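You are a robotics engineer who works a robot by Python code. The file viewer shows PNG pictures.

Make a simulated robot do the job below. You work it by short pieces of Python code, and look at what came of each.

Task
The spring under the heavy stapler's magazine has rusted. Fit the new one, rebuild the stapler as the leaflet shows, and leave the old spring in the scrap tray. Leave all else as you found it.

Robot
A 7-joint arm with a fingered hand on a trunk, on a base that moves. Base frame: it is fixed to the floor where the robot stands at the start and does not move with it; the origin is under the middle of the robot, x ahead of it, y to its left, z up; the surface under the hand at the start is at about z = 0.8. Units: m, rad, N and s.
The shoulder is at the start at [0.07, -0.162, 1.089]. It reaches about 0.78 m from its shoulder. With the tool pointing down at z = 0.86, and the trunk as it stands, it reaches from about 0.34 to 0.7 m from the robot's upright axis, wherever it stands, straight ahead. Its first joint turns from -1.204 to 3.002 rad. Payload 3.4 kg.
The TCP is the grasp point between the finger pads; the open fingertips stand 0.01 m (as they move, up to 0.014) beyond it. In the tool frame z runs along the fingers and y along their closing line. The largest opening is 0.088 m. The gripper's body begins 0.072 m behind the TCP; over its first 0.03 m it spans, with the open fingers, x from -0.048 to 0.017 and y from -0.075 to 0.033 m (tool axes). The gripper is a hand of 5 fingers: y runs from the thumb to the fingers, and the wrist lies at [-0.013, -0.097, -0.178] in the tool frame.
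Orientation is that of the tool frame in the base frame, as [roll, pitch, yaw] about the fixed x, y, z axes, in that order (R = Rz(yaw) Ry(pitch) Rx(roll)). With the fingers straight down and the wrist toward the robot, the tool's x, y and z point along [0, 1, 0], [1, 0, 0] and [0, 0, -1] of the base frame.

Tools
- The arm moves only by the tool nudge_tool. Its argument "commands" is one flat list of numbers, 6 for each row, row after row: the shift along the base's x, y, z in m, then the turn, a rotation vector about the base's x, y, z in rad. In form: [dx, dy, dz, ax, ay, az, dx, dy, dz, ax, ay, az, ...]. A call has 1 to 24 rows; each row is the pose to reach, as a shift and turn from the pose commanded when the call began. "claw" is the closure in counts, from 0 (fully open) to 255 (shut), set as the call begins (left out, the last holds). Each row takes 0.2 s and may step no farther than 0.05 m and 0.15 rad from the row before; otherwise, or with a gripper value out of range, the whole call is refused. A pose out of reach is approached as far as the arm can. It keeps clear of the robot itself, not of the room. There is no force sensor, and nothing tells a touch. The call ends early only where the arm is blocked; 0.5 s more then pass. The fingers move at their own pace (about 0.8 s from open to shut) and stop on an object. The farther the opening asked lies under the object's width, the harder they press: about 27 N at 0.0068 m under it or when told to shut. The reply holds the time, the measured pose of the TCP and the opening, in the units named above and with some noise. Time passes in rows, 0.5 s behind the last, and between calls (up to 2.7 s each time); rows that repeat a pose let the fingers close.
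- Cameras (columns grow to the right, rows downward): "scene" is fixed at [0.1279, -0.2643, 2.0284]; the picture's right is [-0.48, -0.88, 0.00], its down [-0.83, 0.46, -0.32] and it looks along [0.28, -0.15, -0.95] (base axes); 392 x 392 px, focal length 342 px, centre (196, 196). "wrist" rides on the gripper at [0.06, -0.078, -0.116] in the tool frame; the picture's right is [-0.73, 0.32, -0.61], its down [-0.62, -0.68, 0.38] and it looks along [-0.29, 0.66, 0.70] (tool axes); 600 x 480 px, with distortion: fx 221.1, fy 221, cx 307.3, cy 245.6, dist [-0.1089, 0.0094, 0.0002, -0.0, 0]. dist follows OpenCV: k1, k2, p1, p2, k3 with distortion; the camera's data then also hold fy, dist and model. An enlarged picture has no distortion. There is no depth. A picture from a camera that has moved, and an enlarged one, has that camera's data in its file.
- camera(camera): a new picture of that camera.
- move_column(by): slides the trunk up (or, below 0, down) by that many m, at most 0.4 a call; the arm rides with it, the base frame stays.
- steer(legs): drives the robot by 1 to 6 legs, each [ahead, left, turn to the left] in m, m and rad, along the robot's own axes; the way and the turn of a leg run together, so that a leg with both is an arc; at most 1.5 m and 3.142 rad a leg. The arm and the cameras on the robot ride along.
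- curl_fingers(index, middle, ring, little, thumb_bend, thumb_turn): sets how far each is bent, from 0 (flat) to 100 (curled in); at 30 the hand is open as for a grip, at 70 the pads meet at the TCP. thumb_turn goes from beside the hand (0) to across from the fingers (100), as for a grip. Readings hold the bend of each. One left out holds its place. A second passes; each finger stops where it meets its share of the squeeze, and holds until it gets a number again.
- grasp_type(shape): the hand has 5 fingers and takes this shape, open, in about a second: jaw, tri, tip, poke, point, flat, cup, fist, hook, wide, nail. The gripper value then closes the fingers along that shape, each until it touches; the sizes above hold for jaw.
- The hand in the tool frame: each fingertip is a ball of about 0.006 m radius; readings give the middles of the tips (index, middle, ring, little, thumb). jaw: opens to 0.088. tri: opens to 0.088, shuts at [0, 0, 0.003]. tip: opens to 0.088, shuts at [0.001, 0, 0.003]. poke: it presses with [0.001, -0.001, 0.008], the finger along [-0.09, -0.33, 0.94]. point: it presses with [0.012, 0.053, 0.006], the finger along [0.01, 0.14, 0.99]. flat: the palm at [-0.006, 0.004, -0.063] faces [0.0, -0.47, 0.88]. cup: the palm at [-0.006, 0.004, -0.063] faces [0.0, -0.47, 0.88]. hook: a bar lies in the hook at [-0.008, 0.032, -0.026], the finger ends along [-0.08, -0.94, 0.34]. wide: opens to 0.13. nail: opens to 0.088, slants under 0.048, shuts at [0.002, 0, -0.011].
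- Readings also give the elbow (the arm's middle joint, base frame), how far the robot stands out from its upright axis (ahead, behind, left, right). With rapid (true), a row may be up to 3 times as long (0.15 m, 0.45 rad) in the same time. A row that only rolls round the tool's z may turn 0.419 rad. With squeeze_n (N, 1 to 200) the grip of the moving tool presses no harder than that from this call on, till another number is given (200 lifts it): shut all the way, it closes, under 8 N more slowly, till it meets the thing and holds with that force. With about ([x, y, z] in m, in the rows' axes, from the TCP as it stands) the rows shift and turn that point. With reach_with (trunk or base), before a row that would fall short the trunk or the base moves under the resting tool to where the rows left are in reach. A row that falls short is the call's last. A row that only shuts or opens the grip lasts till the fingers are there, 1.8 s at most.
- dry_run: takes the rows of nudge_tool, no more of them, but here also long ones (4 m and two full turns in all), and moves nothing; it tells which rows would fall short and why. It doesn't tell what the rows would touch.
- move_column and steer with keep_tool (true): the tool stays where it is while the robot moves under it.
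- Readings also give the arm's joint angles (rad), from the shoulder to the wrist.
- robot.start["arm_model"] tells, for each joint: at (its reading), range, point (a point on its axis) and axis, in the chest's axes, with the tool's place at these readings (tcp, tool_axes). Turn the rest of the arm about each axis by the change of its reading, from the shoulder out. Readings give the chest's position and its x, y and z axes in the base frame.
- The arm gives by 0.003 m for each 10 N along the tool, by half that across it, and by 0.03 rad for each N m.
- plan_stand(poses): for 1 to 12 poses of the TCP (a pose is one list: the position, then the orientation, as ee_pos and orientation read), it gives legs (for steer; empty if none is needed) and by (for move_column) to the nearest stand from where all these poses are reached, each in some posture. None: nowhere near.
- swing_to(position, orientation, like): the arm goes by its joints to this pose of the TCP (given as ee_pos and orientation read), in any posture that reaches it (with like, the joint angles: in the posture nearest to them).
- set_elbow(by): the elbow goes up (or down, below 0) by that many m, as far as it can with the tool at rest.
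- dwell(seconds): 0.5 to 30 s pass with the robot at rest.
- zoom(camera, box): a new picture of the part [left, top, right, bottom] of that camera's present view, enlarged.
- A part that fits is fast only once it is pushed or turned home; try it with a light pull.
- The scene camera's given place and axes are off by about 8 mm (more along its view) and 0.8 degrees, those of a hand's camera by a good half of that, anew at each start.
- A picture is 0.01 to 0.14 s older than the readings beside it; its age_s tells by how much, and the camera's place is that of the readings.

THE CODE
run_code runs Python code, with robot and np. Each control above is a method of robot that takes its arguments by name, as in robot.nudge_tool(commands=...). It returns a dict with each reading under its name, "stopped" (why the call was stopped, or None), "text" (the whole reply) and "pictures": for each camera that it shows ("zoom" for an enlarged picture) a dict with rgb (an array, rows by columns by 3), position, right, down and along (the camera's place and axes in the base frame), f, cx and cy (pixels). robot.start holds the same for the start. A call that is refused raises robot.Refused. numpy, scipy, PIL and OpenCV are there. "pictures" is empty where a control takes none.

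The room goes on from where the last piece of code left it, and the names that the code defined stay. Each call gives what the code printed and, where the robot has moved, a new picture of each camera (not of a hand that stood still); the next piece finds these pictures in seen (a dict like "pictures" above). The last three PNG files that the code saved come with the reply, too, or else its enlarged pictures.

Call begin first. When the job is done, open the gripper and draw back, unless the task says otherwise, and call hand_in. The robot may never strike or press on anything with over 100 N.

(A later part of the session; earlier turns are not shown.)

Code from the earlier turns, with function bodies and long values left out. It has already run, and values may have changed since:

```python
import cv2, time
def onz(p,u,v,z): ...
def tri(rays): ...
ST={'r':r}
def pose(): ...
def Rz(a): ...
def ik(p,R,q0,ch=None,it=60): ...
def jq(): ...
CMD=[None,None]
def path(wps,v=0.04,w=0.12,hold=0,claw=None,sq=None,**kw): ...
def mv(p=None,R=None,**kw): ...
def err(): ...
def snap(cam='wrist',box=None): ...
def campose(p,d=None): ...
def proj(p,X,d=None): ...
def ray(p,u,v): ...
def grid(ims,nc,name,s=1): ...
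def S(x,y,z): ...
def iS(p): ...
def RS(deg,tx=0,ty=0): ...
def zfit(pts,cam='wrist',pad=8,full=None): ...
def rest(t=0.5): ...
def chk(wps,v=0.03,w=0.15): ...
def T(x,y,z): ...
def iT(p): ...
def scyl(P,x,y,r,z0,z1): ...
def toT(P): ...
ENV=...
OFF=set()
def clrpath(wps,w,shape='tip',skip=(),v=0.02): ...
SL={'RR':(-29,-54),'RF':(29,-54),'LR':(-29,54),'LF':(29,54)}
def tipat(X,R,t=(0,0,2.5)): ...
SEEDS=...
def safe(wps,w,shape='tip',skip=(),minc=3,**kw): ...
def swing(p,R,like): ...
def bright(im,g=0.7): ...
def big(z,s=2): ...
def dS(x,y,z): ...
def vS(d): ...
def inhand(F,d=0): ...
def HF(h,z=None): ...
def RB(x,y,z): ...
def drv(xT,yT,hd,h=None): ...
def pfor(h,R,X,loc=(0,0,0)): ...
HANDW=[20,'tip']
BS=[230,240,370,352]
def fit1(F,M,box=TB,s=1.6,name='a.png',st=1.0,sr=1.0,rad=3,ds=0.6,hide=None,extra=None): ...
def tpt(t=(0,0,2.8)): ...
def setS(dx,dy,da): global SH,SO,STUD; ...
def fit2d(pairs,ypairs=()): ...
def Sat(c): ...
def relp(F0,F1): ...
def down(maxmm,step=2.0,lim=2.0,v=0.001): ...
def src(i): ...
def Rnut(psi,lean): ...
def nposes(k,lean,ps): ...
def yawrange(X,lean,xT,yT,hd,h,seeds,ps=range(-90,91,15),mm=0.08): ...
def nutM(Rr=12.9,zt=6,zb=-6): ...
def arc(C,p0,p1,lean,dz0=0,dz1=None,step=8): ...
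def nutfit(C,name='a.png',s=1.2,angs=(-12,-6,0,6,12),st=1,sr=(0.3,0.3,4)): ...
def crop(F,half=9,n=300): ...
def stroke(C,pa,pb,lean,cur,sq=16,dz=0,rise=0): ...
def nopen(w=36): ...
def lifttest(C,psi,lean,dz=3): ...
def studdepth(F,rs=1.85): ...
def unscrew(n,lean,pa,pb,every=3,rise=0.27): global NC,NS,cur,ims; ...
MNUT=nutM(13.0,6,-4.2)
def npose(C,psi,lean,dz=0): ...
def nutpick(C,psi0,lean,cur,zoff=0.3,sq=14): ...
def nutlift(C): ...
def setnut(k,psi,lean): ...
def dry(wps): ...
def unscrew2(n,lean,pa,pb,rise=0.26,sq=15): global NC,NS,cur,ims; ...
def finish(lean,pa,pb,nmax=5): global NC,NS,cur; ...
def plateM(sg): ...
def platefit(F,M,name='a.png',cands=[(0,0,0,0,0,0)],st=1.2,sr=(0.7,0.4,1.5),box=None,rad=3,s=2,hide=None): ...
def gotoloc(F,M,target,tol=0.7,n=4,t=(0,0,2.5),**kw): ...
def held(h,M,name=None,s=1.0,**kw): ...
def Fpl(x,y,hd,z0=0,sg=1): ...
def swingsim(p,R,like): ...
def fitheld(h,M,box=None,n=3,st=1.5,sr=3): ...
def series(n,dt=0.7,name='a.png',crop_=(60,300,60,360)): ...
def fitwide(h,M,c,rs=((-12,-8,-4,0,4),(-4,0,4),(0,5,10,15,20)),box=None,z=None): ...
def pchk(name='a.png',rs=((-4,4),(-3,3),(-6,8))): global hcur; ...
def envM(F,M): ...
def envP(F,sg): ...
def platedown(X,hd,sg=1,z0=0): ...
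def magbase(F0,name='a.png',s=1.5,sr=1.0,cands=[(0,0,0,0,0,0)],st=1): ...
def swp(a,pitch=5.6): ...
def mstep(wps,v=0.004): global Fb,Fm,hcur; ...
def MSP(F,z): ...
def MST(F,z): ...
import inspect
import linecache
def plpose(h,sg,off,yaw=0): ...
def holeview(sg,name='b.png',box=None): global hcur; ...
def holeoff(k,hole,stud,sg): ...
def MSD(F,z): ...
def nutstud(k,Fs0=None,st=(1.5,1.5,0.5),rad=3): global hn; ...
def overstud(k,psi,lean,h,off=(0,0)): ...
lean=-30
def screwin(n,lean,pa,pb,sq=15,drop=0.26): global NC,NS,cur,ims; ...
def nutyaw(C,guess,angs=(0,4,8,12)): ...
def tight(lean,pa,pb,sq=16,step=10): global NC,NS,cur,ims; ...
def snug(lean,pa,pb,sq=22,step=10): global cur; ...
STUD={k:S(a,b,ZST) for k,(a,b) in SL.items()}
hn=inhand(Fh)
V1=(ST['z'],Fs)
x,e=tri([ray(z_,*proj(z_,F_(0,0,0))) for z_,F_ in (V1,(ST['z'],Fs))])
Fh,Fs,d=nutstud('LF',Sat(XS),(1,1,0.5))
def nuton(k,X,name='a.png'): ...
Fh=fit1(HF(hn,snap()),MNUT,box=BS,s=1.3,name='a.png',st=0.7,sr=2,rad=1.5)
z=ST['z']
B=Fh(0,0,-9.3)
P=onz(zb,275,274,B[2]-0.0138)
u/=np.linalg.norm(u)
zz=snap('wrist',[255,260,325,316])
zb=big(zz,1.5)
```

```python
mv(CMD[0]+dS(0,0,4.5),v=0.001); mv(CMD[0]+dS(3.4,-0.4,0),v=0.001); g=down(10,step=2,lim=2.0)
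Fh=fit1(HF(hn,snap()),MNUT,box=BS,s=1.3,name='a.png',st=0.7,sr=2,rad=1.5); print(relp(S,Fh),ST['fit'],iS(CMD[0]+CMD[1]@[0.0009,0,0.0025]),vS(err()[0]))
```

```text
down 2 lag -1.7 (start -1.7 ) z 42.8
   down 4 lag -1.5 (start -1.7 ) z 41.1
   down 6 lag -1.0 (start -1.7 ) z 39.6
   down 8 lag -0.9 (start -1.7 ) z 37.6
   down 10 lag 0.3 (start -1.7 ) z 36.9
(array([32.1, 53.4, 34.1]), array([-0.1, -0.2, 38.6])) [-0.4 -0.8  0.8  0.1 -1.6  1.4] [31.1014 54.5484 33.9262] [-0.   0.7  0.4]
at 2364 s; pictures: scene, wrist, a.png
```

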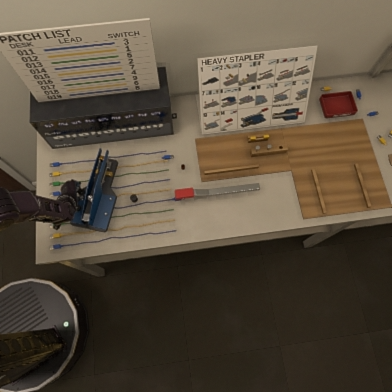

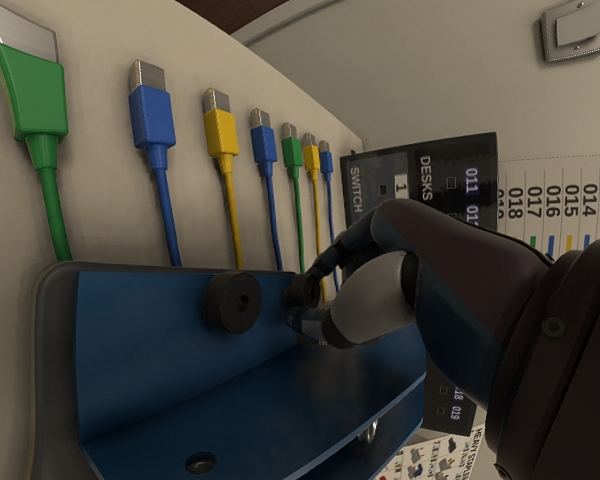

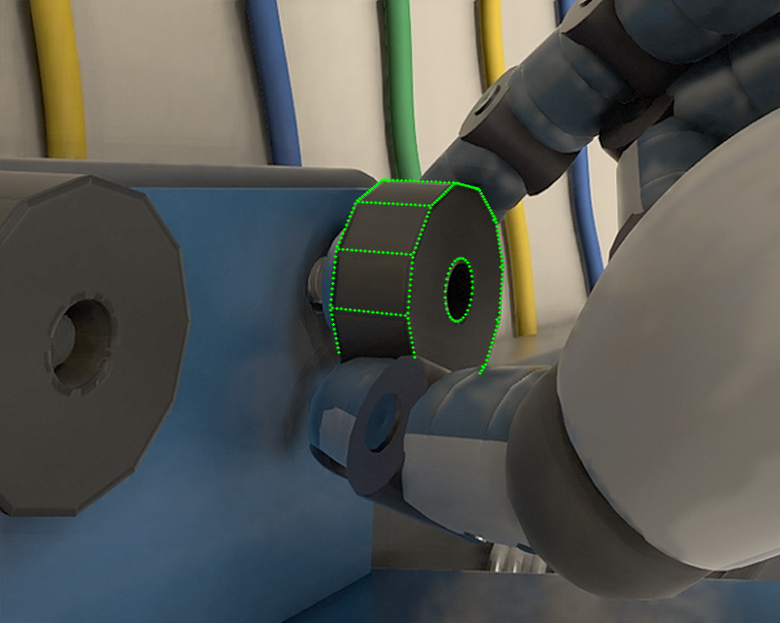

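```python
NC=S(30.7,54.2,34.4); print(chk([npose(NC,50,lean)]+arc(NC,50,-48,lean)+arc(NC,-48,53,lean)),clrpath(arc(NC,50,-48,lean),37))
mv(npose(NC,50,lean)[0],v=0.001); path(arc(NC,50,-48,lean,0,-0.2),w=0.12); cur=-48; NS=1
Fh=nutfit(NC,None); ims=[crop(Fh,22,300)]; nopen(37); Fh=nutfit(NC,None); ims.append(crop(Fh,22,300))
screwin(1,lean,53,-48); stroke(NC,53,-48,lean,cur,sq=13,rise=-0.26); NS+=1; NC=NC-[0,0,0.00026]
Fh,e=lifttest(NC,-48,lean,4); print('lag',e); ims.append(crop(Fh,22,300)); mv(npose(NC,-48,lean,0)[0],v=0.003); nopen(37); grid(ims,4,'a.png')
```

```text
(0.205, 0.959, array([-0.24,  1.47, -1.23,  1.23, -1.37, -0.64,  2.68])) (7.0, 'little', 'plateL')
   nut [28.9 54.4 34.9] [ 0.3 -0.1  6.6] tip-nut [-0.3 -1.1 -1.1] err [-1.  -0.2 -0.3] [ 0.3  0.2 -0.1] w 0.017
   nut [28.7 53.5 34.9] [0.4 0.  5.3] tip-nut [ 1.  -0.5 -1.8] err [ 0.5 -0.3  0.1] [ 0.2  0.1 -0.1] w 0.0363
2 [-3.2 -2.4 -1. ] 0.2 0.0152    nut [29.  54.6 34. ] [ 0.3 -0.  -8.1] tip-nut [ 0.9 -0.1 -1.8] err [ 0.5 -0.3 -1.3] [0.2 0.1 0.1] w 0.0372
   nut [28.8 54.3 34.8] [ 0.1  0.1 10.2] tip-nut [-2.5 -2.7 -0.5] err [-3.5 -2.  -3.6] [0.5 0.1 0.4] w 0.0162
lag -3.7
at 2391 s; pictures: scene, wrist, a.png
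```

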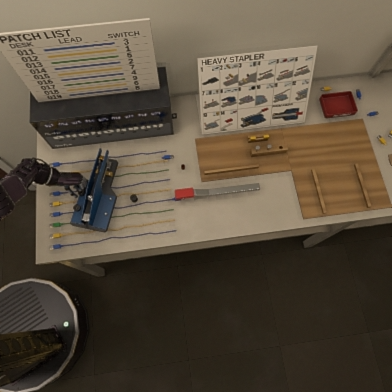

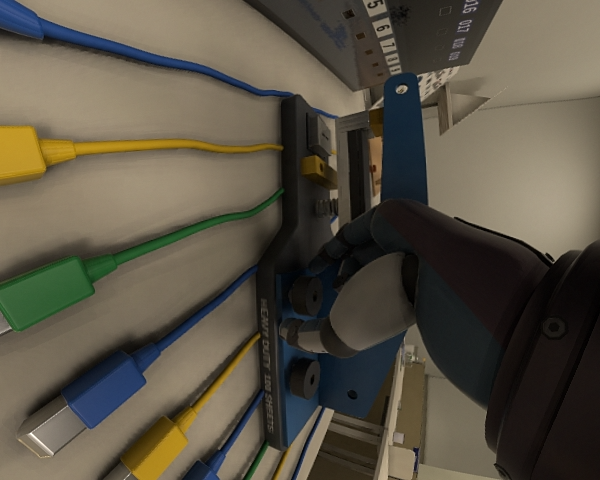

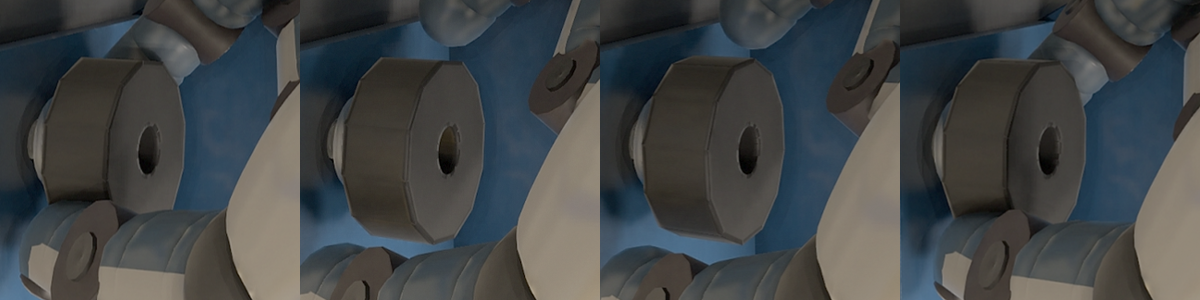

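```python
PSK=[1.1,0.2,0]
def npose(C,psi,lean,dz=0):
    R=Rnut(psi,lean); k=np.clip((psi-PSK[2])/50,-1.2,1.2); return (tipat(C+[0,0,dz/1000]+dS(PSK[0]*k,PSK[1]*k,0),R,(0.9,0,2.5)),R)
ims=[]; NC=S(30.0,54.2,34.5); screwin(11,lean,53,-48); grid(ims,6,'a.png')
```

```text
4 [-1.7 -2.8  1.1] 0.0 0.0179    nut [28.1 56.1 34.5] [ 0.3 -0.  -7. ] tip-nut [-1.1 -0.7 -1.2] err [ 0.4 -1.  -1.4] [0.  0.1 0.1] w 0.0375
5 [-2.9 -1.5 -1.5] 0.1 0.0196    nut [29.1 55.2 33.6] [ 0.5  0.  -9.2] tip-nut [-1.5 -1.6 -1.6] err [ 0.3 -0.9 -1.4] [0.4 0.1 0.1] w 0.0371
6 [-1.9 -1.9 -2.6] 0.1 0.0174    nut [29.4 54.9 32.8] [ 0.4 -0.1 12.6] tip-nut [-1.1 -0.7 -1.5] err [-0.3  0.1 -1. ] [0.1 0.  0. ] w 0.0383
7 [-3.8 -4.3 -0.1] -0.1 0.0189    nut [28.8 54.7 34.4] [ 0.5 -0.1 -0.3] tip-nut [-1.  -0.8 -0.9] err [ 0.6 -0.5 -0.2] [ 0.1 -0.1 -0.2] w 0.0359
8 [-2.2 -4.6 -0.2] 0.1 0.0176    nut [28.3 55.5 32.9] [ 0.3 -0.1 -6.2] tip-nut [-0.3 -1.3 -1.2] err [ 0.4 -1.1 -1.3] [0.  0.2 0.2] w 0.0358
9 [-2.6 -2.6 -1.3] 0.0 0.014    nut [28.6 55.4 32.8] [ 0.4 -0.1 -6.6] tip-nut [-1.2 -1.2 -1.5] err [ 0.7 -0.8 -0.7] [0.1 0.1 0.1] w 0.038
10 [ 0.1  0.6 -1. ] -0.1 0.0185    nut [29.4 55.2 31.5] [0.4 0.1 7.2] tip-nut [-0.4 -0.5 -1.4] err [ 1.4 -0.1 -1.9] [-0.  -0.2  0.2] w 0.0379
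11 [-0.6 -1.9 -1.1] -0.1 0.0166    nut [28.  55.  31.5] [ 0.3 -0.2  2.6] tip-nut [-0.3 -1.1 -1.3] err [-0.3  0.2 -1.1] [ 0.1 -0.2  0.1] w 0.0374
12 [ 0.2 -0.6 -2.2] -0.3 0.0178    nut [29.5 54.  32.4] [ 0.3 -0.1 -0.2] tip-nut [-1.2 -0.8 -1.7] err [ 0.1 -0.1 -1.8] [ 0.1 -0.  -0.1] w 0.037
13 [-2.2 -4.3 -0.2] 0.2 0.0152    nut [29.2 55.1 31.8] [ 0.4 -0.1 13.3] tip-nut [-1.1 -1.1 -1.5] err [ 1.   0.4 -2. ] [ 0.1  0.1 -0. ] w 0.0388
14 [-3.4 -2.5 -3.2] 0.1 0.0185    nut [28.9 55.6 32.3] [ 0.4 -0.  10.8] tip-nut [-0.9 -1.  -1.8] err [-0.4  1.  -1.4] [ 0.2  0.1 -0.1] w 0.0376
at 2491 s; pictures: scene, wrist, a.png
```

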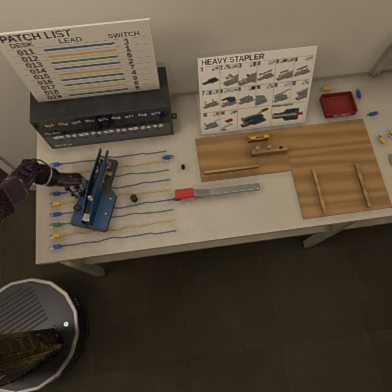

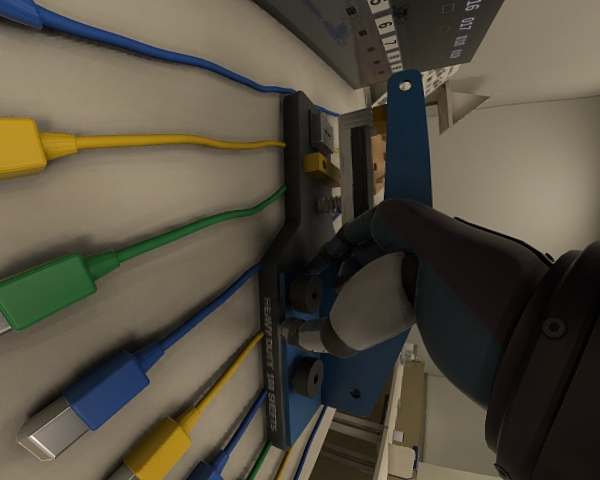

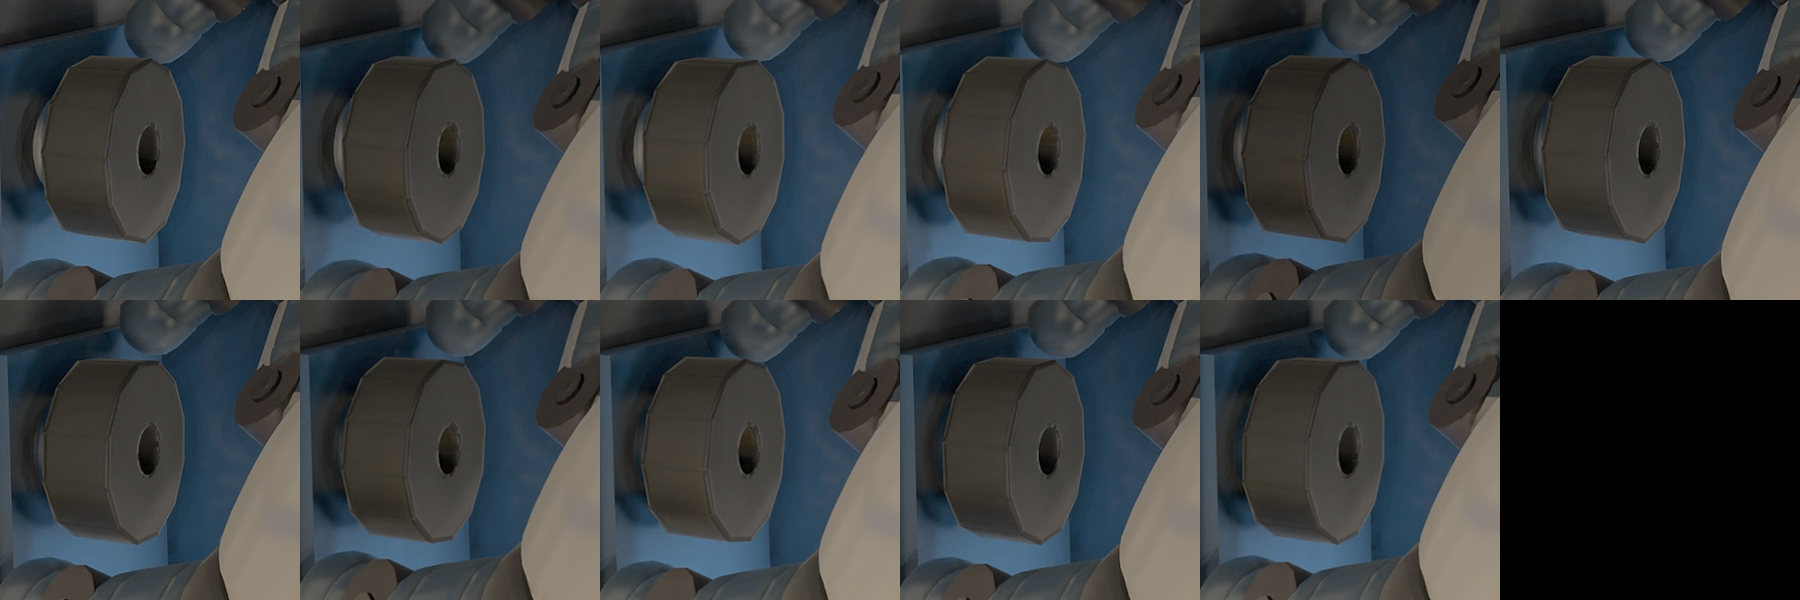

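```python
def tight(lean,pa,pb,sq=16,step=10,lagmax=33):
    global NC,NS,cur,ims
    if abs(cur-pa)>0.5: path(arc(NC,cur,pa,lean),w=0.15)
    cur=pa; y00,Fh=nutyaw(NC,0,(-12,-6,0,6,12)); e=Fh(0,0,0)-tpt((0.7,0,2.5)); e[2]=0; C=NC+e*0.6 if np.linalg.norm(e)<0.004 else NC
    if np.linalg.norm(e)>0.0008: mv(npose(C,pa,lean)[0],v=0.002)
    mv(claw=255,sq=sq); HANDW[0]=22; y0,Fh=nutyaw(NC,y00,(-5,0,5)); y=y0; out=[0]
    while cur>pb+0.5:
        s=min(step,cur-pb); path(arc(C,cur,cur-s,lean),w=0.1); cur-=s; y,Fh=nutyaw(NC,y-s/2,(-7,-2,2,6)); out.append(round(y-y0))
        if (pa-cur)-(y0-y)>lagmax: break
    wd=ST['r']['grip_width']; ims.append(crop(Fh,22,300)); nopen(37); y,Fh=nutyaw(NC,y,(-4,0,4)); NS+=1; NC=NC-[0,0,0.00026*(y0-y)/95]
    print('stroke',NS,'hand',cur-pa,'off',vS(e),'nut',out,'net',round(y-y00,1),'yaw mod 30',round((y+15)%30-15,1),'at',relp(S,Fh)[0],wd); return y00-y
ims=[]; NC=NC+[0,0,0.0004]
for i in range(7):
    if tight(lean,53 if i<1 else 40,-48)<4: break
grid(ims,5,'a.png')
```

```text
stroke 15 hand -101 off [-2.4  2.   0. ] nut [0, -12, -25, -39, -53, -64, -69, -78, -86, -95, -103, -104] net -99.4 yaw mod 30 1.1 at [29.1 55.  31.2] 0.0183
stroke 16 hand -60 off [-0.4  1.1  0. ] nut [0, 0, 1, -8, -16, -24, -24] net -26.9 yaw mod 30 4.1 at [29.9 53.1 31.8] 0.0161
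stroke 17 hand -80 off [-1.   1.7  0. ] nut [0, -1, -1, -9, -18, -25, -32, -38, -38] net -36.1 yaw mod 30 -1.6 at [29.6 55.1 31.9] 0.014
stroke 18 hand -50 off [-1.4  2.   0. ] nut [0, -2, -1, -4, -11, -14] net -7.4 yaw mod 30 -12.8 at [29.6 54.1 32. ] 0.0173
stroke 19 hand -50 off [-1.8  1.3  0. ] nut [0, -2, -3, -3, -8, -7] net -8.6 yaw mod 30 13.5 at [29.3 55.3 31.4] 0.016
stroke 20 hand -40 off [-0.9  1.7  0. ] nut [0, 0, 0, -2, -1] net 1.3 yaw mod 30 14.0 at [28.9 54.5 31. ] 0.0182
at 2559 s; pictures: scene, wrist, a.png
```

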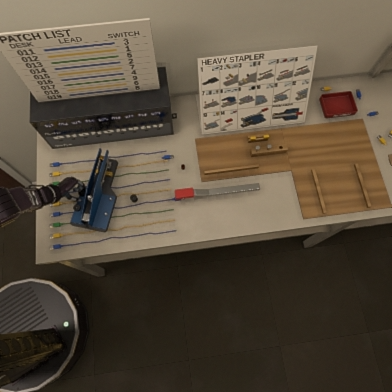

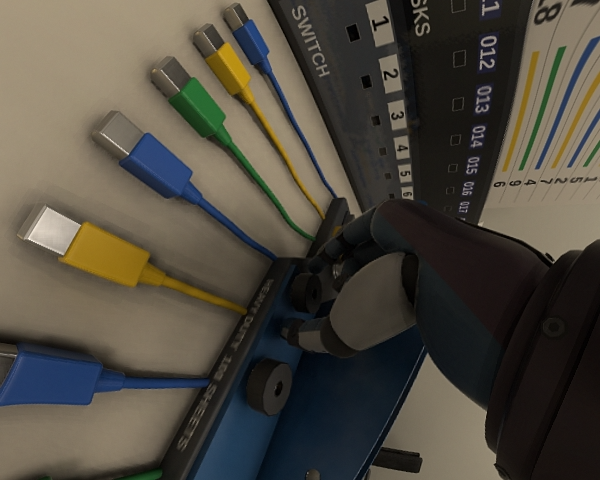

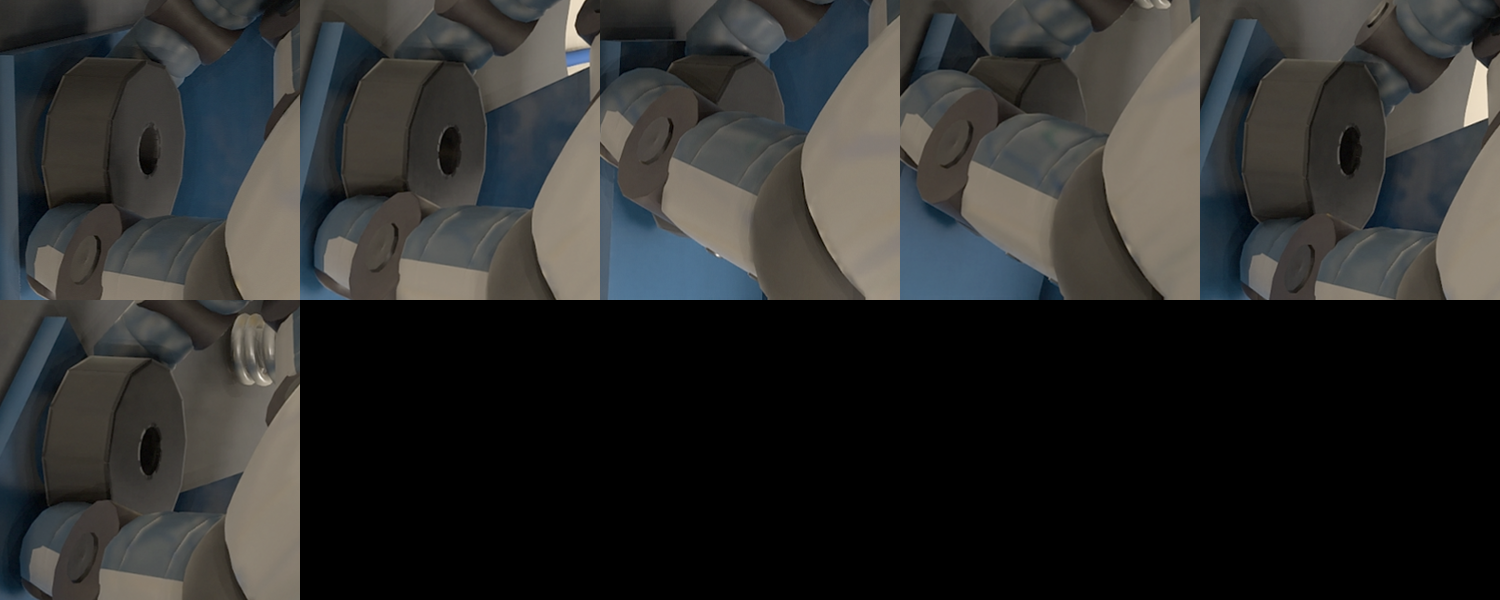

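```python
def tight2(lean,pa,pb,sq=22,step=8,lagmax=38,t=(0.4,0,2.5)):
    global NC,NS,cur,ims
    if abs(cur-pa)>0.5: path(arc(NC,cur,pa,lean),w=0.15)
    cur=pa; C=NC.copy()
    for i in range(3):
        y00,Fh=nutyaw(NC,0,(-12,-6,0,6,12)); e=Fh(0,0,0.3)-tpt(t)
        if np.linalg.norm(e[:2])<0.0006 or np.linalg.norm(e)>0.005 or i==2: break
        C=C+e*[0.7,0.7,0.4]; mv(npose(C,pa,lean)[0],v=0.002)
    mv(claw=255,sq=sq); HANDW[0]=22; y0,Fh=nutyaw(NC,y00,(-5,0,5)); y=y0; out=[0]; ims.append(crop(Fh,22,300)); tp=[]
    while cur>pb+0.5:
        s=min(step,cur-pb); path(arc(C,cur,cur-s,lean),w=0.1); cur-=s; y,Fh=nutyaw(NC,y-s/2,(-7,-2,2,6)); out.append(round(y-y0)); f=ST['r']['fingertips']; tp.append((round(f[0][0]*1000),round(f[4][0]*1000),round(ST['r']['grip_width']*1000)))
        if (pa-cur)-(y0-y)>lagmax or ST['r']['grip_width']<0.0125: break
    ims.append(crop(Fh,22,300)); nopen(37); y,Fh=nutyaw(NC,y,(-4,0,4)); NS+=1; NC=NC-[0,0,0.00026*(y0-y)/95]
    print('stroke',NS,'hand',cur-pa,'off',vS(e),vS(C-NC),'nut',out,'net',round(y-y00,1),'yaw mod 30',round((y+15)%30-15,1),'at',relp(S,Fh)[0],tp); return y00-y
ims=[]
for i in range(2):
    if tight2(lean,30,-48)<3: break
grid(ims,4,'a.png')
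```

```text
stroke 21 hand -48 off [-0.2  0.4  0.2] [-0.4  0.5  0.8] nut [0, 1, -1, 0, -5, -8, -8] net -8.1 yaw mod 30 4.2 at [28.8 54.1 31.1] [(2, 0, 17), (0, -2, 17), (0, -3, 16), (0, -3, 16), (0, 3, 16), (0, 2, 15)]
stroke 22 hand -48 off [ 0.  -0.6 -0.2] [-0.9  1.7  0.5] nut [0, 1, -1, 0, -2, -8, -9] net -7.6 yaw mod 30 -5.0 at [27.9 53.9 31.5] [(0, -1, 16), (0, -3, 15), (0, -5, 15), (1, -3, 15), (1, -4, 15), (1, -3, 15)]
at 2582 s; pictures: scene, wrist, a.png
```

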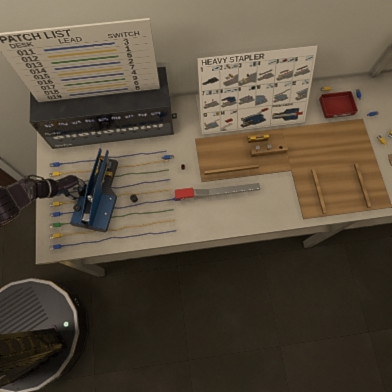

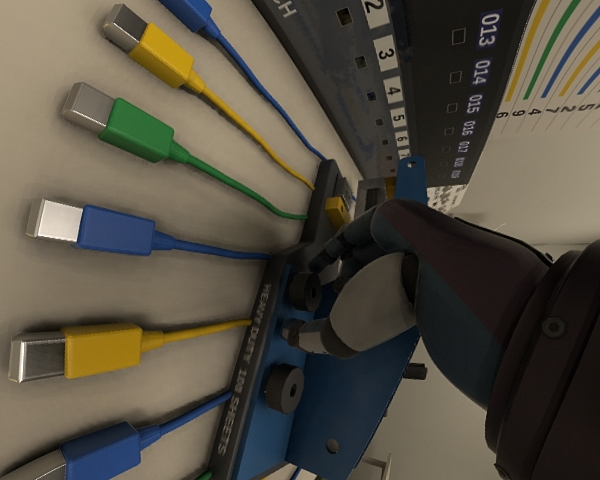

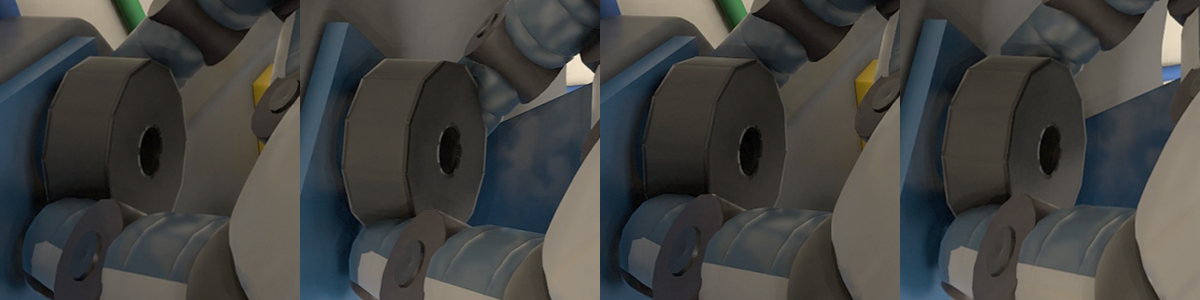

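```python
ims=[]; NC=NC+dS(-0.5,0.8,0.3)
for i in range(4):
    if tight2(lean,30,-48,sq=22,lagmax=40)<3: break
grid(ims,4,'a.png')
```

```text
stroke 23 hand -40 off [ 0.3 -0.5  0.4] [-0.1 -1.   0.5] nut [0, 0, 0, 1, 1, 2] net -1.0 yaw mod 30 -6.5 at [29.1 54.4 32.1] [(1, -1, 17), (1, -2, 17), (0, -3, 16), (0, 0, 16), (0, 0, 16)]
at 2592 s; pictures: scene, wrist, a.png
```

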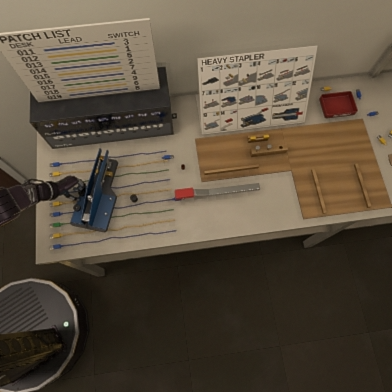

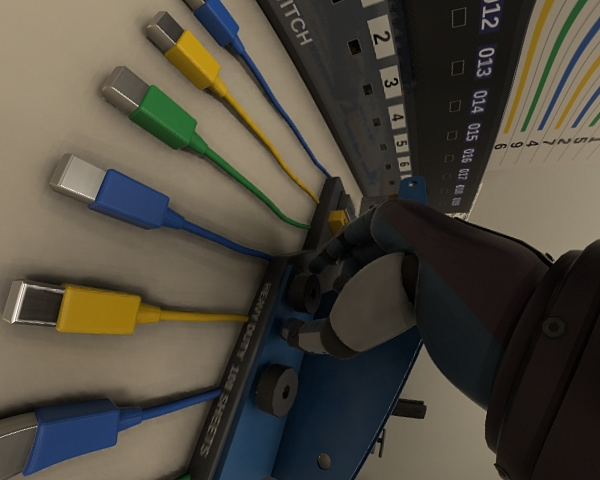

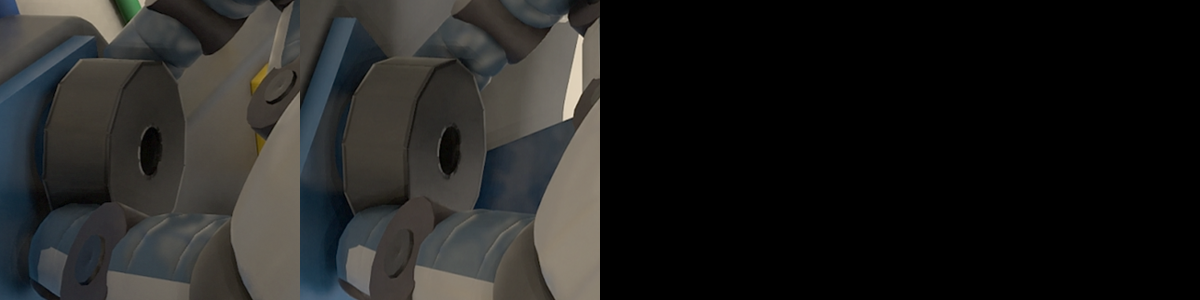

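```python
ims=[]; tight2(lean,30,-48,sq=22,lagmax=46); OFF.discard('nutLF'); NCF=NC.copy()
safe([npose(NC,cur,lean,25)],37,skip=('nutLF',),v=0.006); PSK=[0.5,0,0]; NC=S(-28.8,54.5,31.6); safe([npose(NC,20,lean,25),npose(NC,30,lean,14)],37,skip=('nutLR',)); cur=30; rest(); Fh=nutfit(NC,None,st=2); NC=NC+(Fh(0,0,0)-tpt((0.4,0,2.5)))*[0.7,0.7,0]
safe([npose(NC,30,lean)],37,skip=('nutLR',),v=0.004)
for i in range(4):
    if tight2(lean,30,-48,sq=22,lagmax=42)<3: break
grid(ims,4,'a.png')
```

```text
stroke 24 hand -48 off [-0.3  0.   0.6] [ 0.3 -1.4  0.9] nut [0, -1, 2, 1, 1, 1, 0] net 1.2 yaw mod 30 -4.9 at [29.7 54.8 31.5] [(0, -2, 19), (1, -2, 19), (2, -3, 19), (0, -3, 18), (0, -1, 17), (1, -2, 16)]
   nut [-28.1  54.   30.7] [ 0.2  0.3 -0. ] tip-nut [-1.  -0.1 13.6] err [-1.6 -0.  -1.5] [ 0.   0.2 -0. ] w 0.0378
stroke 25 hand -48 off [-0.1  0.4  0.3] [-0.4 -0.5  0.3] nut [0, 1, 1, 1, -1, 1, 1] net 0.9 yaw mod 30 0.8 at [-28.1  57.1  31.4] [(0, 1, 16), (0, 0, 16), (0, -3, 16), (0, -3, 16), (2, -1, 14), (1, -4, 10)]
at 2617 s; pictures: scene, wrist, a.png
```

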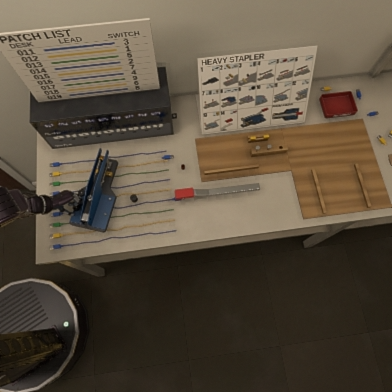

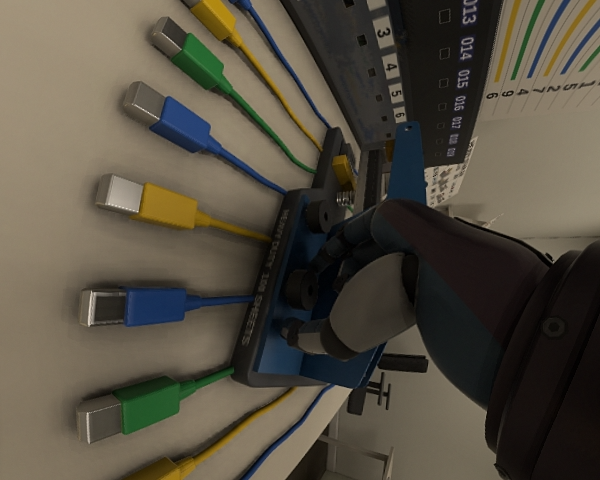

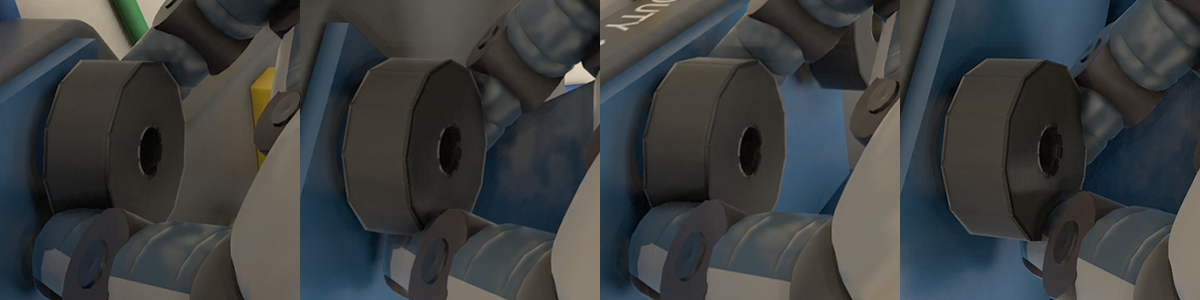

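```python
safe([npose(NC,cur,lean,30)],37,skip=('nutLR',),v=0.006); safe([(tipat(S(0,90,140),RS(-20,-15)),RS(-20,-15)),(tipat(S(10,0,210),RS(-20)),RS(-20))],37,v=0.025); rest(); print(jq())
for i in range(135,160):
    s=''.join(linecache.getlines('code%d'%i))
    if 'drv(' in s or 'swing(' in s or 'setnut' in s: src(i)
```

```text
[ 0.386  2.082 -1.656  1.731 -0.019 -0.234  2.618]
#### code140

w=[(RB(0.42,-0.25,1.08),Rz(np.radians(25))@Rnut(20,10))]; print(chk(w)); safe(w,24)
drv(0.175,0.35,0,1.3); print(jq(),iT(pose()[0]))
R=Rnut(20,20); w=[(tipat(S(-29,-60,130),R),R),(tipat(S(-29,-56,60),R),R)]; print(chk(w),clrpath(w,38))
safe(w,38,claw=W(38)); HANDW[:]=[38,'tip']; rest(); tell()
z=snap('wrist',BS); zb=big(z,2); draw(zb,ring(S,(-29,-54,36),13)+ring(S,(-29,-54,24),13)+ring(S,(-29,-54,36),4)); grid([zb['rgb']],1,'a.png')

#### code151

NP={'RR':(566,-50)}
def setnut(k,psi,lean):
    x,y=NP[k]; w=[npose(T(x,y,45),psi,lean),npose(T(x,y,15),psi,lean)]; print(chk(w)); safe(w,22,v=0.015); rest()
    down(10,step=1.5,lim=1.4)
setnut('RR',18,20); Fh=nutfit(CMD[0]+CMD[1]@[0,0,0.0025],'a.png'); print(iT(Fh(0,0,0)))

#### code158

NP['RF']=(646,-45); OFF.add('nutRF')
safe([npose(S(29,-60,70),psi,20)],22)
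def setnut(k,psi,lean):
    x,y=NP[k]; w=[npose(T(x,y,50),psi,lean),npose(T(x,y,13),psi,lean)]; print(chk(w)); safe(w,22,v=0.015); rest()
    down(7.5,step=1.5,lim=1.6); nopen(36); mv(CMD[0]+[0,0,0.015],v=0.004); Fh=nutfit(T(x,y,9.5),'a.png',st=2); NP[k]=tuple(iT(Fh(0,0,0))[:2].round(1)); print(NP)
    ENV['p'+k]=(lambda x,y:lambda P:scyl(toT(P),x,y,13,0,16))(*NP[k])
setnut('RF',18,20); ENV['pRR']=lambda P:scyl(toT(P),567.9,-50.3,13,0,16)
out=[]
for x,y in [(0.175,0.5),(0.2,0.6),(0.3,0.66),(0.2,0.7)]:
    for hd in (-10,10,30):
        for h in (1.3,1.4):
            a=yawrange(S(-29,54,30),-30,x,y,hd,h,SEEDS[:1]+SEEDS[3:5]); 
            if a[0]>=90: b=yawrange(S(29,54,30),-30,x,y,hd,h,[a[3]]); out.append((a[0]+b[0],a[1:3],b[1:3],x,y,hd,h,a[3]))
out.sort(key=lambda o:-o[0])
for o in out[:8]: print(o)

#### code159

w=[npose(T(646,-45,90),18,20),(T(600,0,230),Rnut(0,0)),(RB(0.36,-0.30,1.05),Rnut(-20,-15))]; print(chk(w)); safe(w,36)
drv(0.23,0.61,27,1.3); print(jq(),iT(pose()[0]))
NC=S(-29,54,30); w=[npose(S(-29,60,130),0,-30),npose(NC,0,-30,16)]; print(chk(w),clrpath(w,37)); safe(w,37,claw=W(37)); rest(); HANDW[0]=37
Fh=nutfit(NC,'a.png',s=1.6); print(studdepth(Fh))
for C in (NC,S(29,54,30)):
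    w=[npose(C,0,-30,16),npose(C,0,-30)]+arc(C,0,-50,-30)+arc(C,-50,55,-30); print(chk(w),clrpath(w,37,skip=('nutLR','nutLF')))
at 2622 s; pictures: scene, wrist
```

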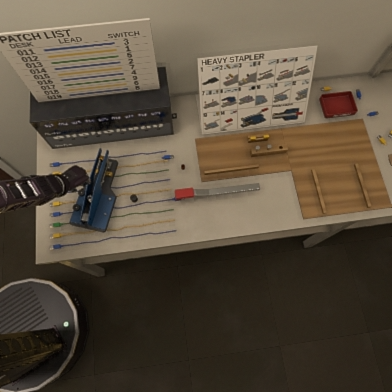

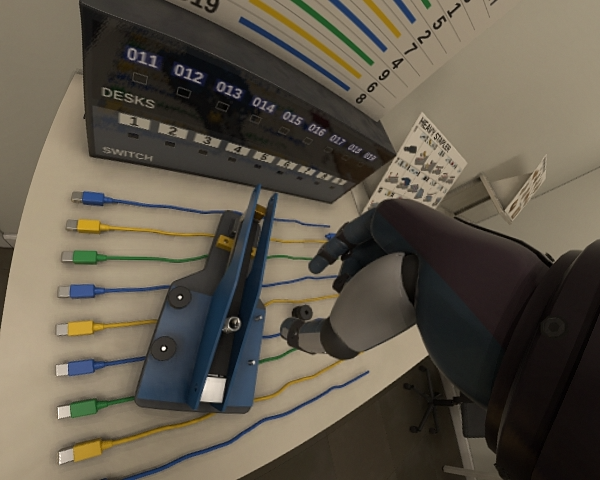

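```python
def reloc2(rad=6,name='c.png',keys=('RR','RF','LR','LF')):
    f=snap(); z=zfit([STUD[k] for k in keys],full=f,pad=14); im=bright(z['rgb']).copy(); prs=[]; ST['z']=z
    for k in keys:
        X=STUD[k]; uv=proj(z,X); ppm=np.linalg.norm(proj(z,X+[0.001,0,0])-uv)/2+np.linalg.norm(proj(z,X+[0,0.001,0])-uv)/2
        g=z['rgb'].astype(np.float32).min(2); g=cv2.GaussianBlur(g,(0,0),1.0*ppm)-cv2.GaussianBlur(g,(0,0),2.5*ppm); u,v=uv.astype(int); r=int(rad*ppm); w=g[max(0,v-r):v+r+1,max(0,u-r):u+r+1]; j,i=np.unravel_index(w.argmax(),w.shape); b=(max(0,u-r)+i,max(0,v-r)+j)
        prs.append((SL[k],iS(onz(z,*b,X[2])))); cv2.circle(im,tuple(int(a) for a in b),10,(255,0,0),1)
    grid([im],1,name,1.5); return fit2d(prs)
r=reloc2()
```

```text
fit2d [-0.05  2.23 -0.77] [ 0.2  0.4 -0.2  0.3  0.1 -0.4 -0.1 -0.3]
at 2622 s; pictures: c.png
```

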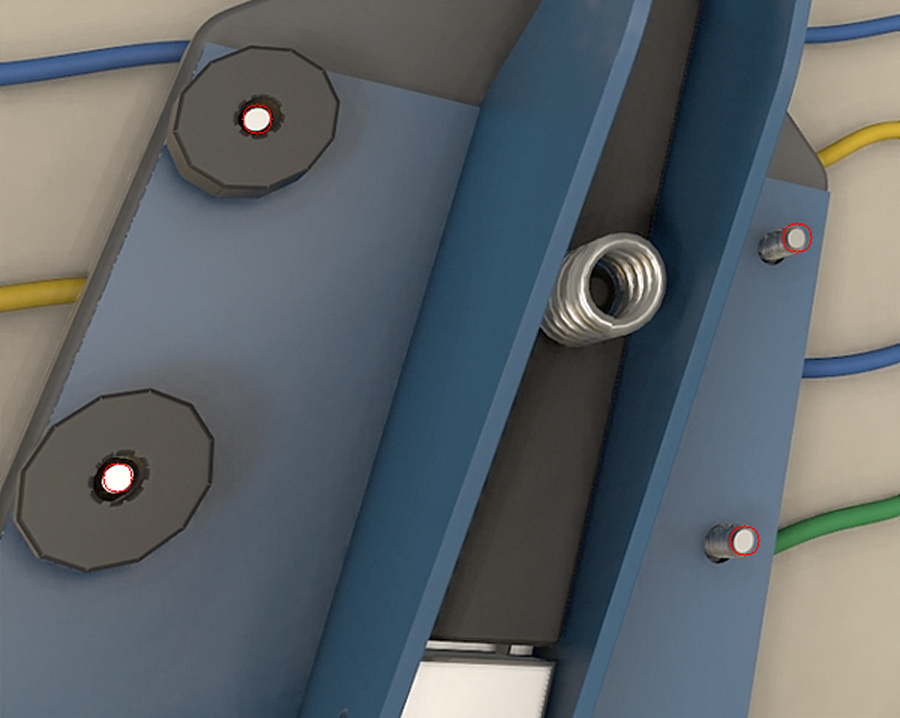

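```python
setS(*r[:3]); PSK=[0,0,0]
w=[(RB(0.42,-0.32,1.08),Rz(np.radians(27))@Rnut(0,10))]; print(chk(w),iT(w[0][0])); safe(w,37,v=0.03)
drv(0.175,0.35,0,1.3); print(jq(),iT(pose()[0]))
C=T(644.2,-43.9,23.5); w=[npose(C,18,20,130),npose(C,18,20,18)]; print(chk(w+[npose(C,18,20)]),clrpath(w,37),dry(w+[npose(C,18,20)])[:50])
for k in ('RR','RF'):
    Cn=S(*SL[k],34); w2=w+[npose(C,18,20,60),npose(Cn,18,20,30),npose(Cn,18,20)]+arc(Cn,18,55,20)+arc(Cn,55,-48,20); print(chk(w2),clrpath(w2[2:],37))
```

```text
stapler now off its first place by [-0.4  6.1  0. ] -0.37
(0.215, 1.151, array([ 0.6 ,  1.57, -0.79,  2.26,  0.88, -1.02,  1.32])) [751.4902 514.8777 280.    ]
base [ 0.2977  0.2626 -0.387 ] T [0.1798 0.3539]
[-0.44   2.269 -0.232  2.264  0.403 -0.485  2.269] [594.9539  30.7456 279.    ]
(-0.283, 1.091, array([-1.15,  2.26,  0.02,  1.33,  1.6 ,  0.67,  0.9 ])) (9.5, 'index', 'pRF') every row is in reach
fingertips at the last pose,
(-0.387, 1.084, array([-1.15,  2.48,  0.26,  2.25,  2.86,  1.41,  0.3 ])) (7.2, 'index', 'plateR')
(-0.411, 1.091, array([-1.15,  2.44,  0.32,  2.11,  2.86,  1.4 ,  0.23])) (7.2, 'index', 'plateR')
at 2628 s; pictures: scene, wrist
```

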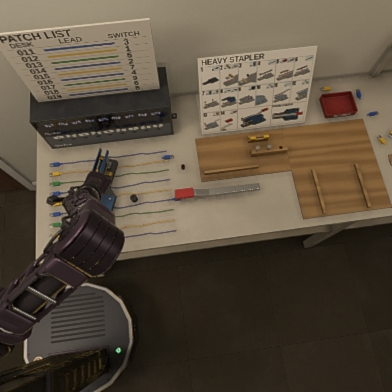

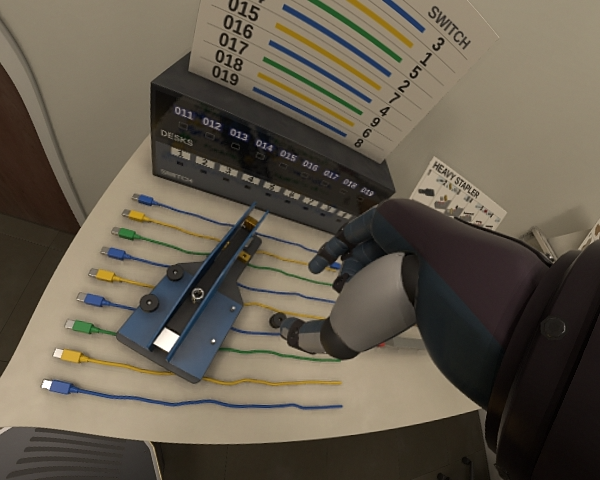

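```python
print(SEEDS)
for k in ('RR','RF'): print(yawrange(S(*SL[k],32),20,0.18,0.354,0,1.3,SEEDS))
p,R=npose(C,18,20,150)
for sd in SEEDS: q,e,m=ik(p,R,np.array(sd)); print(q.round(2),round(e,4),round(m,2))
```

```text
[[1.5, 0.6, -1.7, 1.5, 1.5, -1.0, 0.5], [1.5, 0.6, -1.7, 1.5, -1.6, 1.0, -2.3], [1.3, 0.3, -1.8, 1.3, -1.8, 0.9, 2.3], [1.0, 0.9, -1.2, 1.3, 2.3, -0.6, -1.2], [1.4, 0.3, -1.6, 1.2, 0.0, -1.0, 2.0], [1.4, 0.3, -1.6, 1.2, -0.6, 0.9, 0.0]]
(105, -45, 90, [0.39, 1.18, -1.24, 1.73, -0.04, -0.48, 1.97])
(105, -45, 60, [0.55, 1.1, -1.28, 1.51, 0.26, -0.37, 1.7])
[ 0.67  1.39 -1.09  1.51  1.85 -0.49 -0.03] 0.0 0.92
[ 0.22  1.28 -0.45  1.5  -1.5   0.67 -3.  ] 0.0356 0.0
[ 1.34  1.4  -1.88  1.51 -1.06  0.37  2.98] 0.0 0.02
[ 0.65  1.39 -1.06  1.51  1.84 -0.5  -0.03] 0.0 0.92
[ 0.76  1.4  -1.2   1.51  1.88 -0.47 -0.05] 0.0 0.94
[ 0.25  1.3  -0.51  1.5  -1.48  0.64 -3.  ] 0.0365 0.0
at 2628 s; pictures: none, as the robot has not moved
```

```python
p,R=npose(S(-29,-90,200),0,20); print(ik(p,R,np.array([0.39,1.18,-1.24,1.73,-0.04,-0.48,1.97]))); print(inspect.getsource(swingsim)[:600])
safe([(p+[0,0,0.04],CMD[1])],37); swing(p,R,[0.39,1.3,-1.24,1.73,0.3,-0.6,1.6]); print(jq(),ST['r']['chest position'])
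w=[npose(C,18,20,110),npose(C,18,20,18)]; print(chk(w+[npose(C,18,20)]),clrpath(w,37),dry(w+[npose(C,18,20)])[:50])
for k in ('RR','RF'):
    Cn=S(*SL[k],34); w2=w+[npose(C,18,20,60),npose(Cn,18,20,30),npose(Cn,18,20)]+arc(Cn,18,55,20)+arc(Cn,55,-48,20); print(chk(w2),clrpath(w2[2:],37))
```

```text
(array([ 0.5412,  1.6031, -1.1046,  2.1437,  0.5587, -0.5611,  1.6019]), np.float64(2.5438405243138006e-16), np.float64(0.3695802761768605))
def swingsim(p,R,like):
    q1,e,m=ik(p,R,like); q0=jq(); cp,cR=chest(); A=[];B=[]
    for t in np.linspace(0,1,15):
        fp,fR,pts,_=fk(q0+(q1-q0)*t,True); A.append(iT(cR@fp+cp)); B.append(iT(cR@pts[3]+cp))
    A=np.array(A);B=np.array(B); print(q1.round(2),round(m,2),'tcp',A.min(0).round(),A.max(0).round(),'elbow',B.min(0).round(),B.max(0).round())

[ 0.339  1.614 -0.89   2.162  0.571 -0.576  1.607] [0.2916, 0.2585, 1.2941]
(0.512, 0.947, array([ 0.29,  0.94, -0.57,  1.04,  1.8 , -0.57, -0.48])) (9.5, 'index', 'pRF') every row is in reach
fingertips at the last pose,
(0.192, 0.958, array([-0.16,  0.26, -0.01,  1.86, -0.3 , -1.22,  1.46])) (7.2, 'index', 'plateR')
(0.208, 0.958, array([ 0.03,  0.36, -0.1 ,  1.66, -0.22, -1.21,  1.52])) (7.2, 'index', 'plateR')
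at 2631 s; pictures: scene, wrist
```

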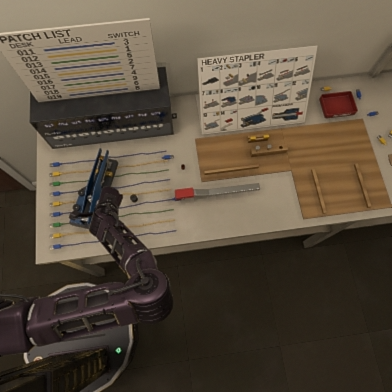

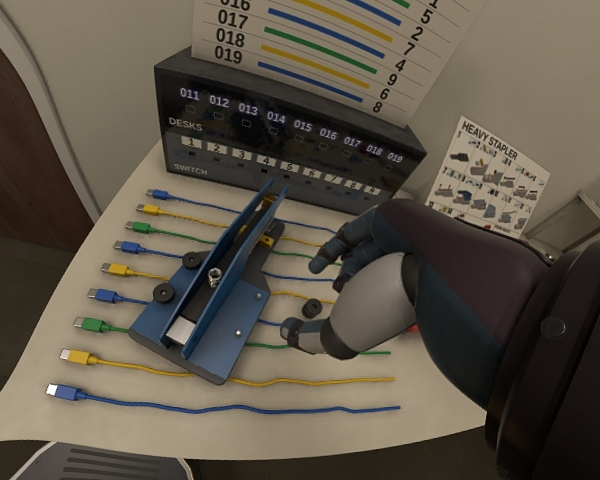

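```python
lean=20; safe(w,37,v=0.025); rest(); print(jq())
Fh=nutfit(C,None,st=2); C=Fh(0,0,0); print(iT(C))
psi=nutpick(C,18,20,18,zoff=1.2,sq=12); print(psi); mv(CMD[0]+[0,0,0.03],v=0.005)
Fh=nutfit(CMD[0]+CMD[1]@[0,0,0.0035],None,sr=(3,3,4)); hn=inhand(Fh); ENV['pRF']=lambda P:scyl(toT(P),645,-45,13,0,16)
w=[(CMD[0]+[0,0,0.025],None),overstud('RR',10,20,75,(0,-15)),overstud('RR',-25,20,57)]; print(chk(w),clrpath(w,22)); safe(w,22,v=0.015); rest()
Fh,Fs,d=nutstud('RR'); ims=[ST['zb']['rgb']]; V1=(ST['z'],Fs)
safe([overstud('RR',a,20,57) for a in (0,20,35,50)],22); rest(); Fh,Fs,d=nutstud('RR'); ims.append(ST['zb']['rgb']); grid(ims,2,'b.png')
x,e=tri([ray(z_,*proj(z_,F_(0,0,0))) for z_,F_ in (V1,(ST['z'],Fs))]); print(iS(x),e,jq())
```

```text
[ 0.356  1.052 -0.768  1.122  1.908 -0.492 -0.421]
   nut [  53.9 -134.    23.7] [ 0.  -0.   9.5] tip-nut [ 2.  -1.2 16.9] err [ 1.9 -1.   1.1] [ 0.   0.  -0.2] w 0.0388
[643.558  -43.3653  23.7262]
   nut [  53.9 -134.    23.7] [ 0.  -0.   9.7] tip-nut [ 2.  -1.2 16.9] err [ 1.9 -1.   1.1] [ 0.   0.  -0.2] w 0.0388
   nut [  53.9 -134.7   24.7] [-0.   0.2  7.2] tip-nut [ 0.4 -0.1  1. ] err [ 1.3 -0.5  1.6] [0.1 0.1 0.2] w 0.0388
   nut [  53.6 -135.2   24.6] [0.1 0.1 5.2] tip-nut [0.5 0.2 1.3] err [ 1.3 -0.6  1.8] [0.1 0.1 0.2] w 0.02
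24.7
   nut [  53.6 -136.2   53.7] [-0.9  1.3  6.6] tip-nut [0.8 0.2 1.2] err [ 0.8 -1.1  0.9] [0.1 0.1 0.1] w 0.0201
(0.377, 0.982, array([-0.16,  0.81, -0.33,  1.94,  0.06, -1.04,  1.6 ])) (22.2, 'index', 'studs')
code51:28: RuntimeWarning: Mean of empty slice.
  ppm=z['f']/np.linalg.norm(o+P.mean(0)@E-campose(z)[0])/1000
numpy/_core/_methods.py:136: RuntimeWarning: invalid value encountered in divide
  ret = um.true_divide(
code51:37: RuntimeWarning: Mean of empty slice.
  Jm=Ju[:,:,:3].mean(0)*pri[:3]; Pi=np.linalg.pinv(Jm,1e-3)*pri[:3,None]; Gd=np.arange(-rad,rad+.01,0.2)*ppm; C=np.array([Pi@[a,b] for a in Gd for b in Gd])
Traceback (most recent call last):
  File "code292", line 6, in <module>
    Fh,Fs,d=nutstud('RR'); ims=[ST['zb']['rgb']]; V1=(ST['z'],Fs)
            ~~~~~~~^^^^^^
  File "code266", line 5, in nutstud
    Fs,xs=posefit(z,Fs0 or Sat((*SL[k],33.8)),MSD,st,0.1,rad=rad,hide=hd); zb=big(z,1.3); drawM(zb,Fh,MNUT); drawM(zb,Fs,MSD,(255,0,0),hd); ST['zb']=zb
          ~~~~~~~^^^^^^^^^^^^^^^^^^^^^^^^^^^^^^^^^^^^^^^^^^^^^^^^^^^^^^^^
  File "code71", line 3, in posefit
    def posefit(z,F,M,*a,**k): return _posefit(z,F,M(F,z) if callable(M) else M,*a,**k)
                                      ~~~~~~~~^^^^^^^^^^^^^^^^^^^^^^^^^^^^^^^^^^^^^^^^^
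  File "code51", line 37, in posefit
    Jm=Ju[:,:,:3].mean(0)*pri[:3]; Pi=np.linalg.pinv(Jm,1e-3)*pri[:3,None]; Gd=np.arange(-rad,rad+.01,0.2)*ppm; C=np.array([Pi@[a,b] for a in Gd for b in Gd])
                                      ~~~~~~~~~~~~~~^^^^^^^^^
numpy.linalg.LinAlgError: SVD did not converge
at 2644 s; pictures: scene, wrist, a.png
```

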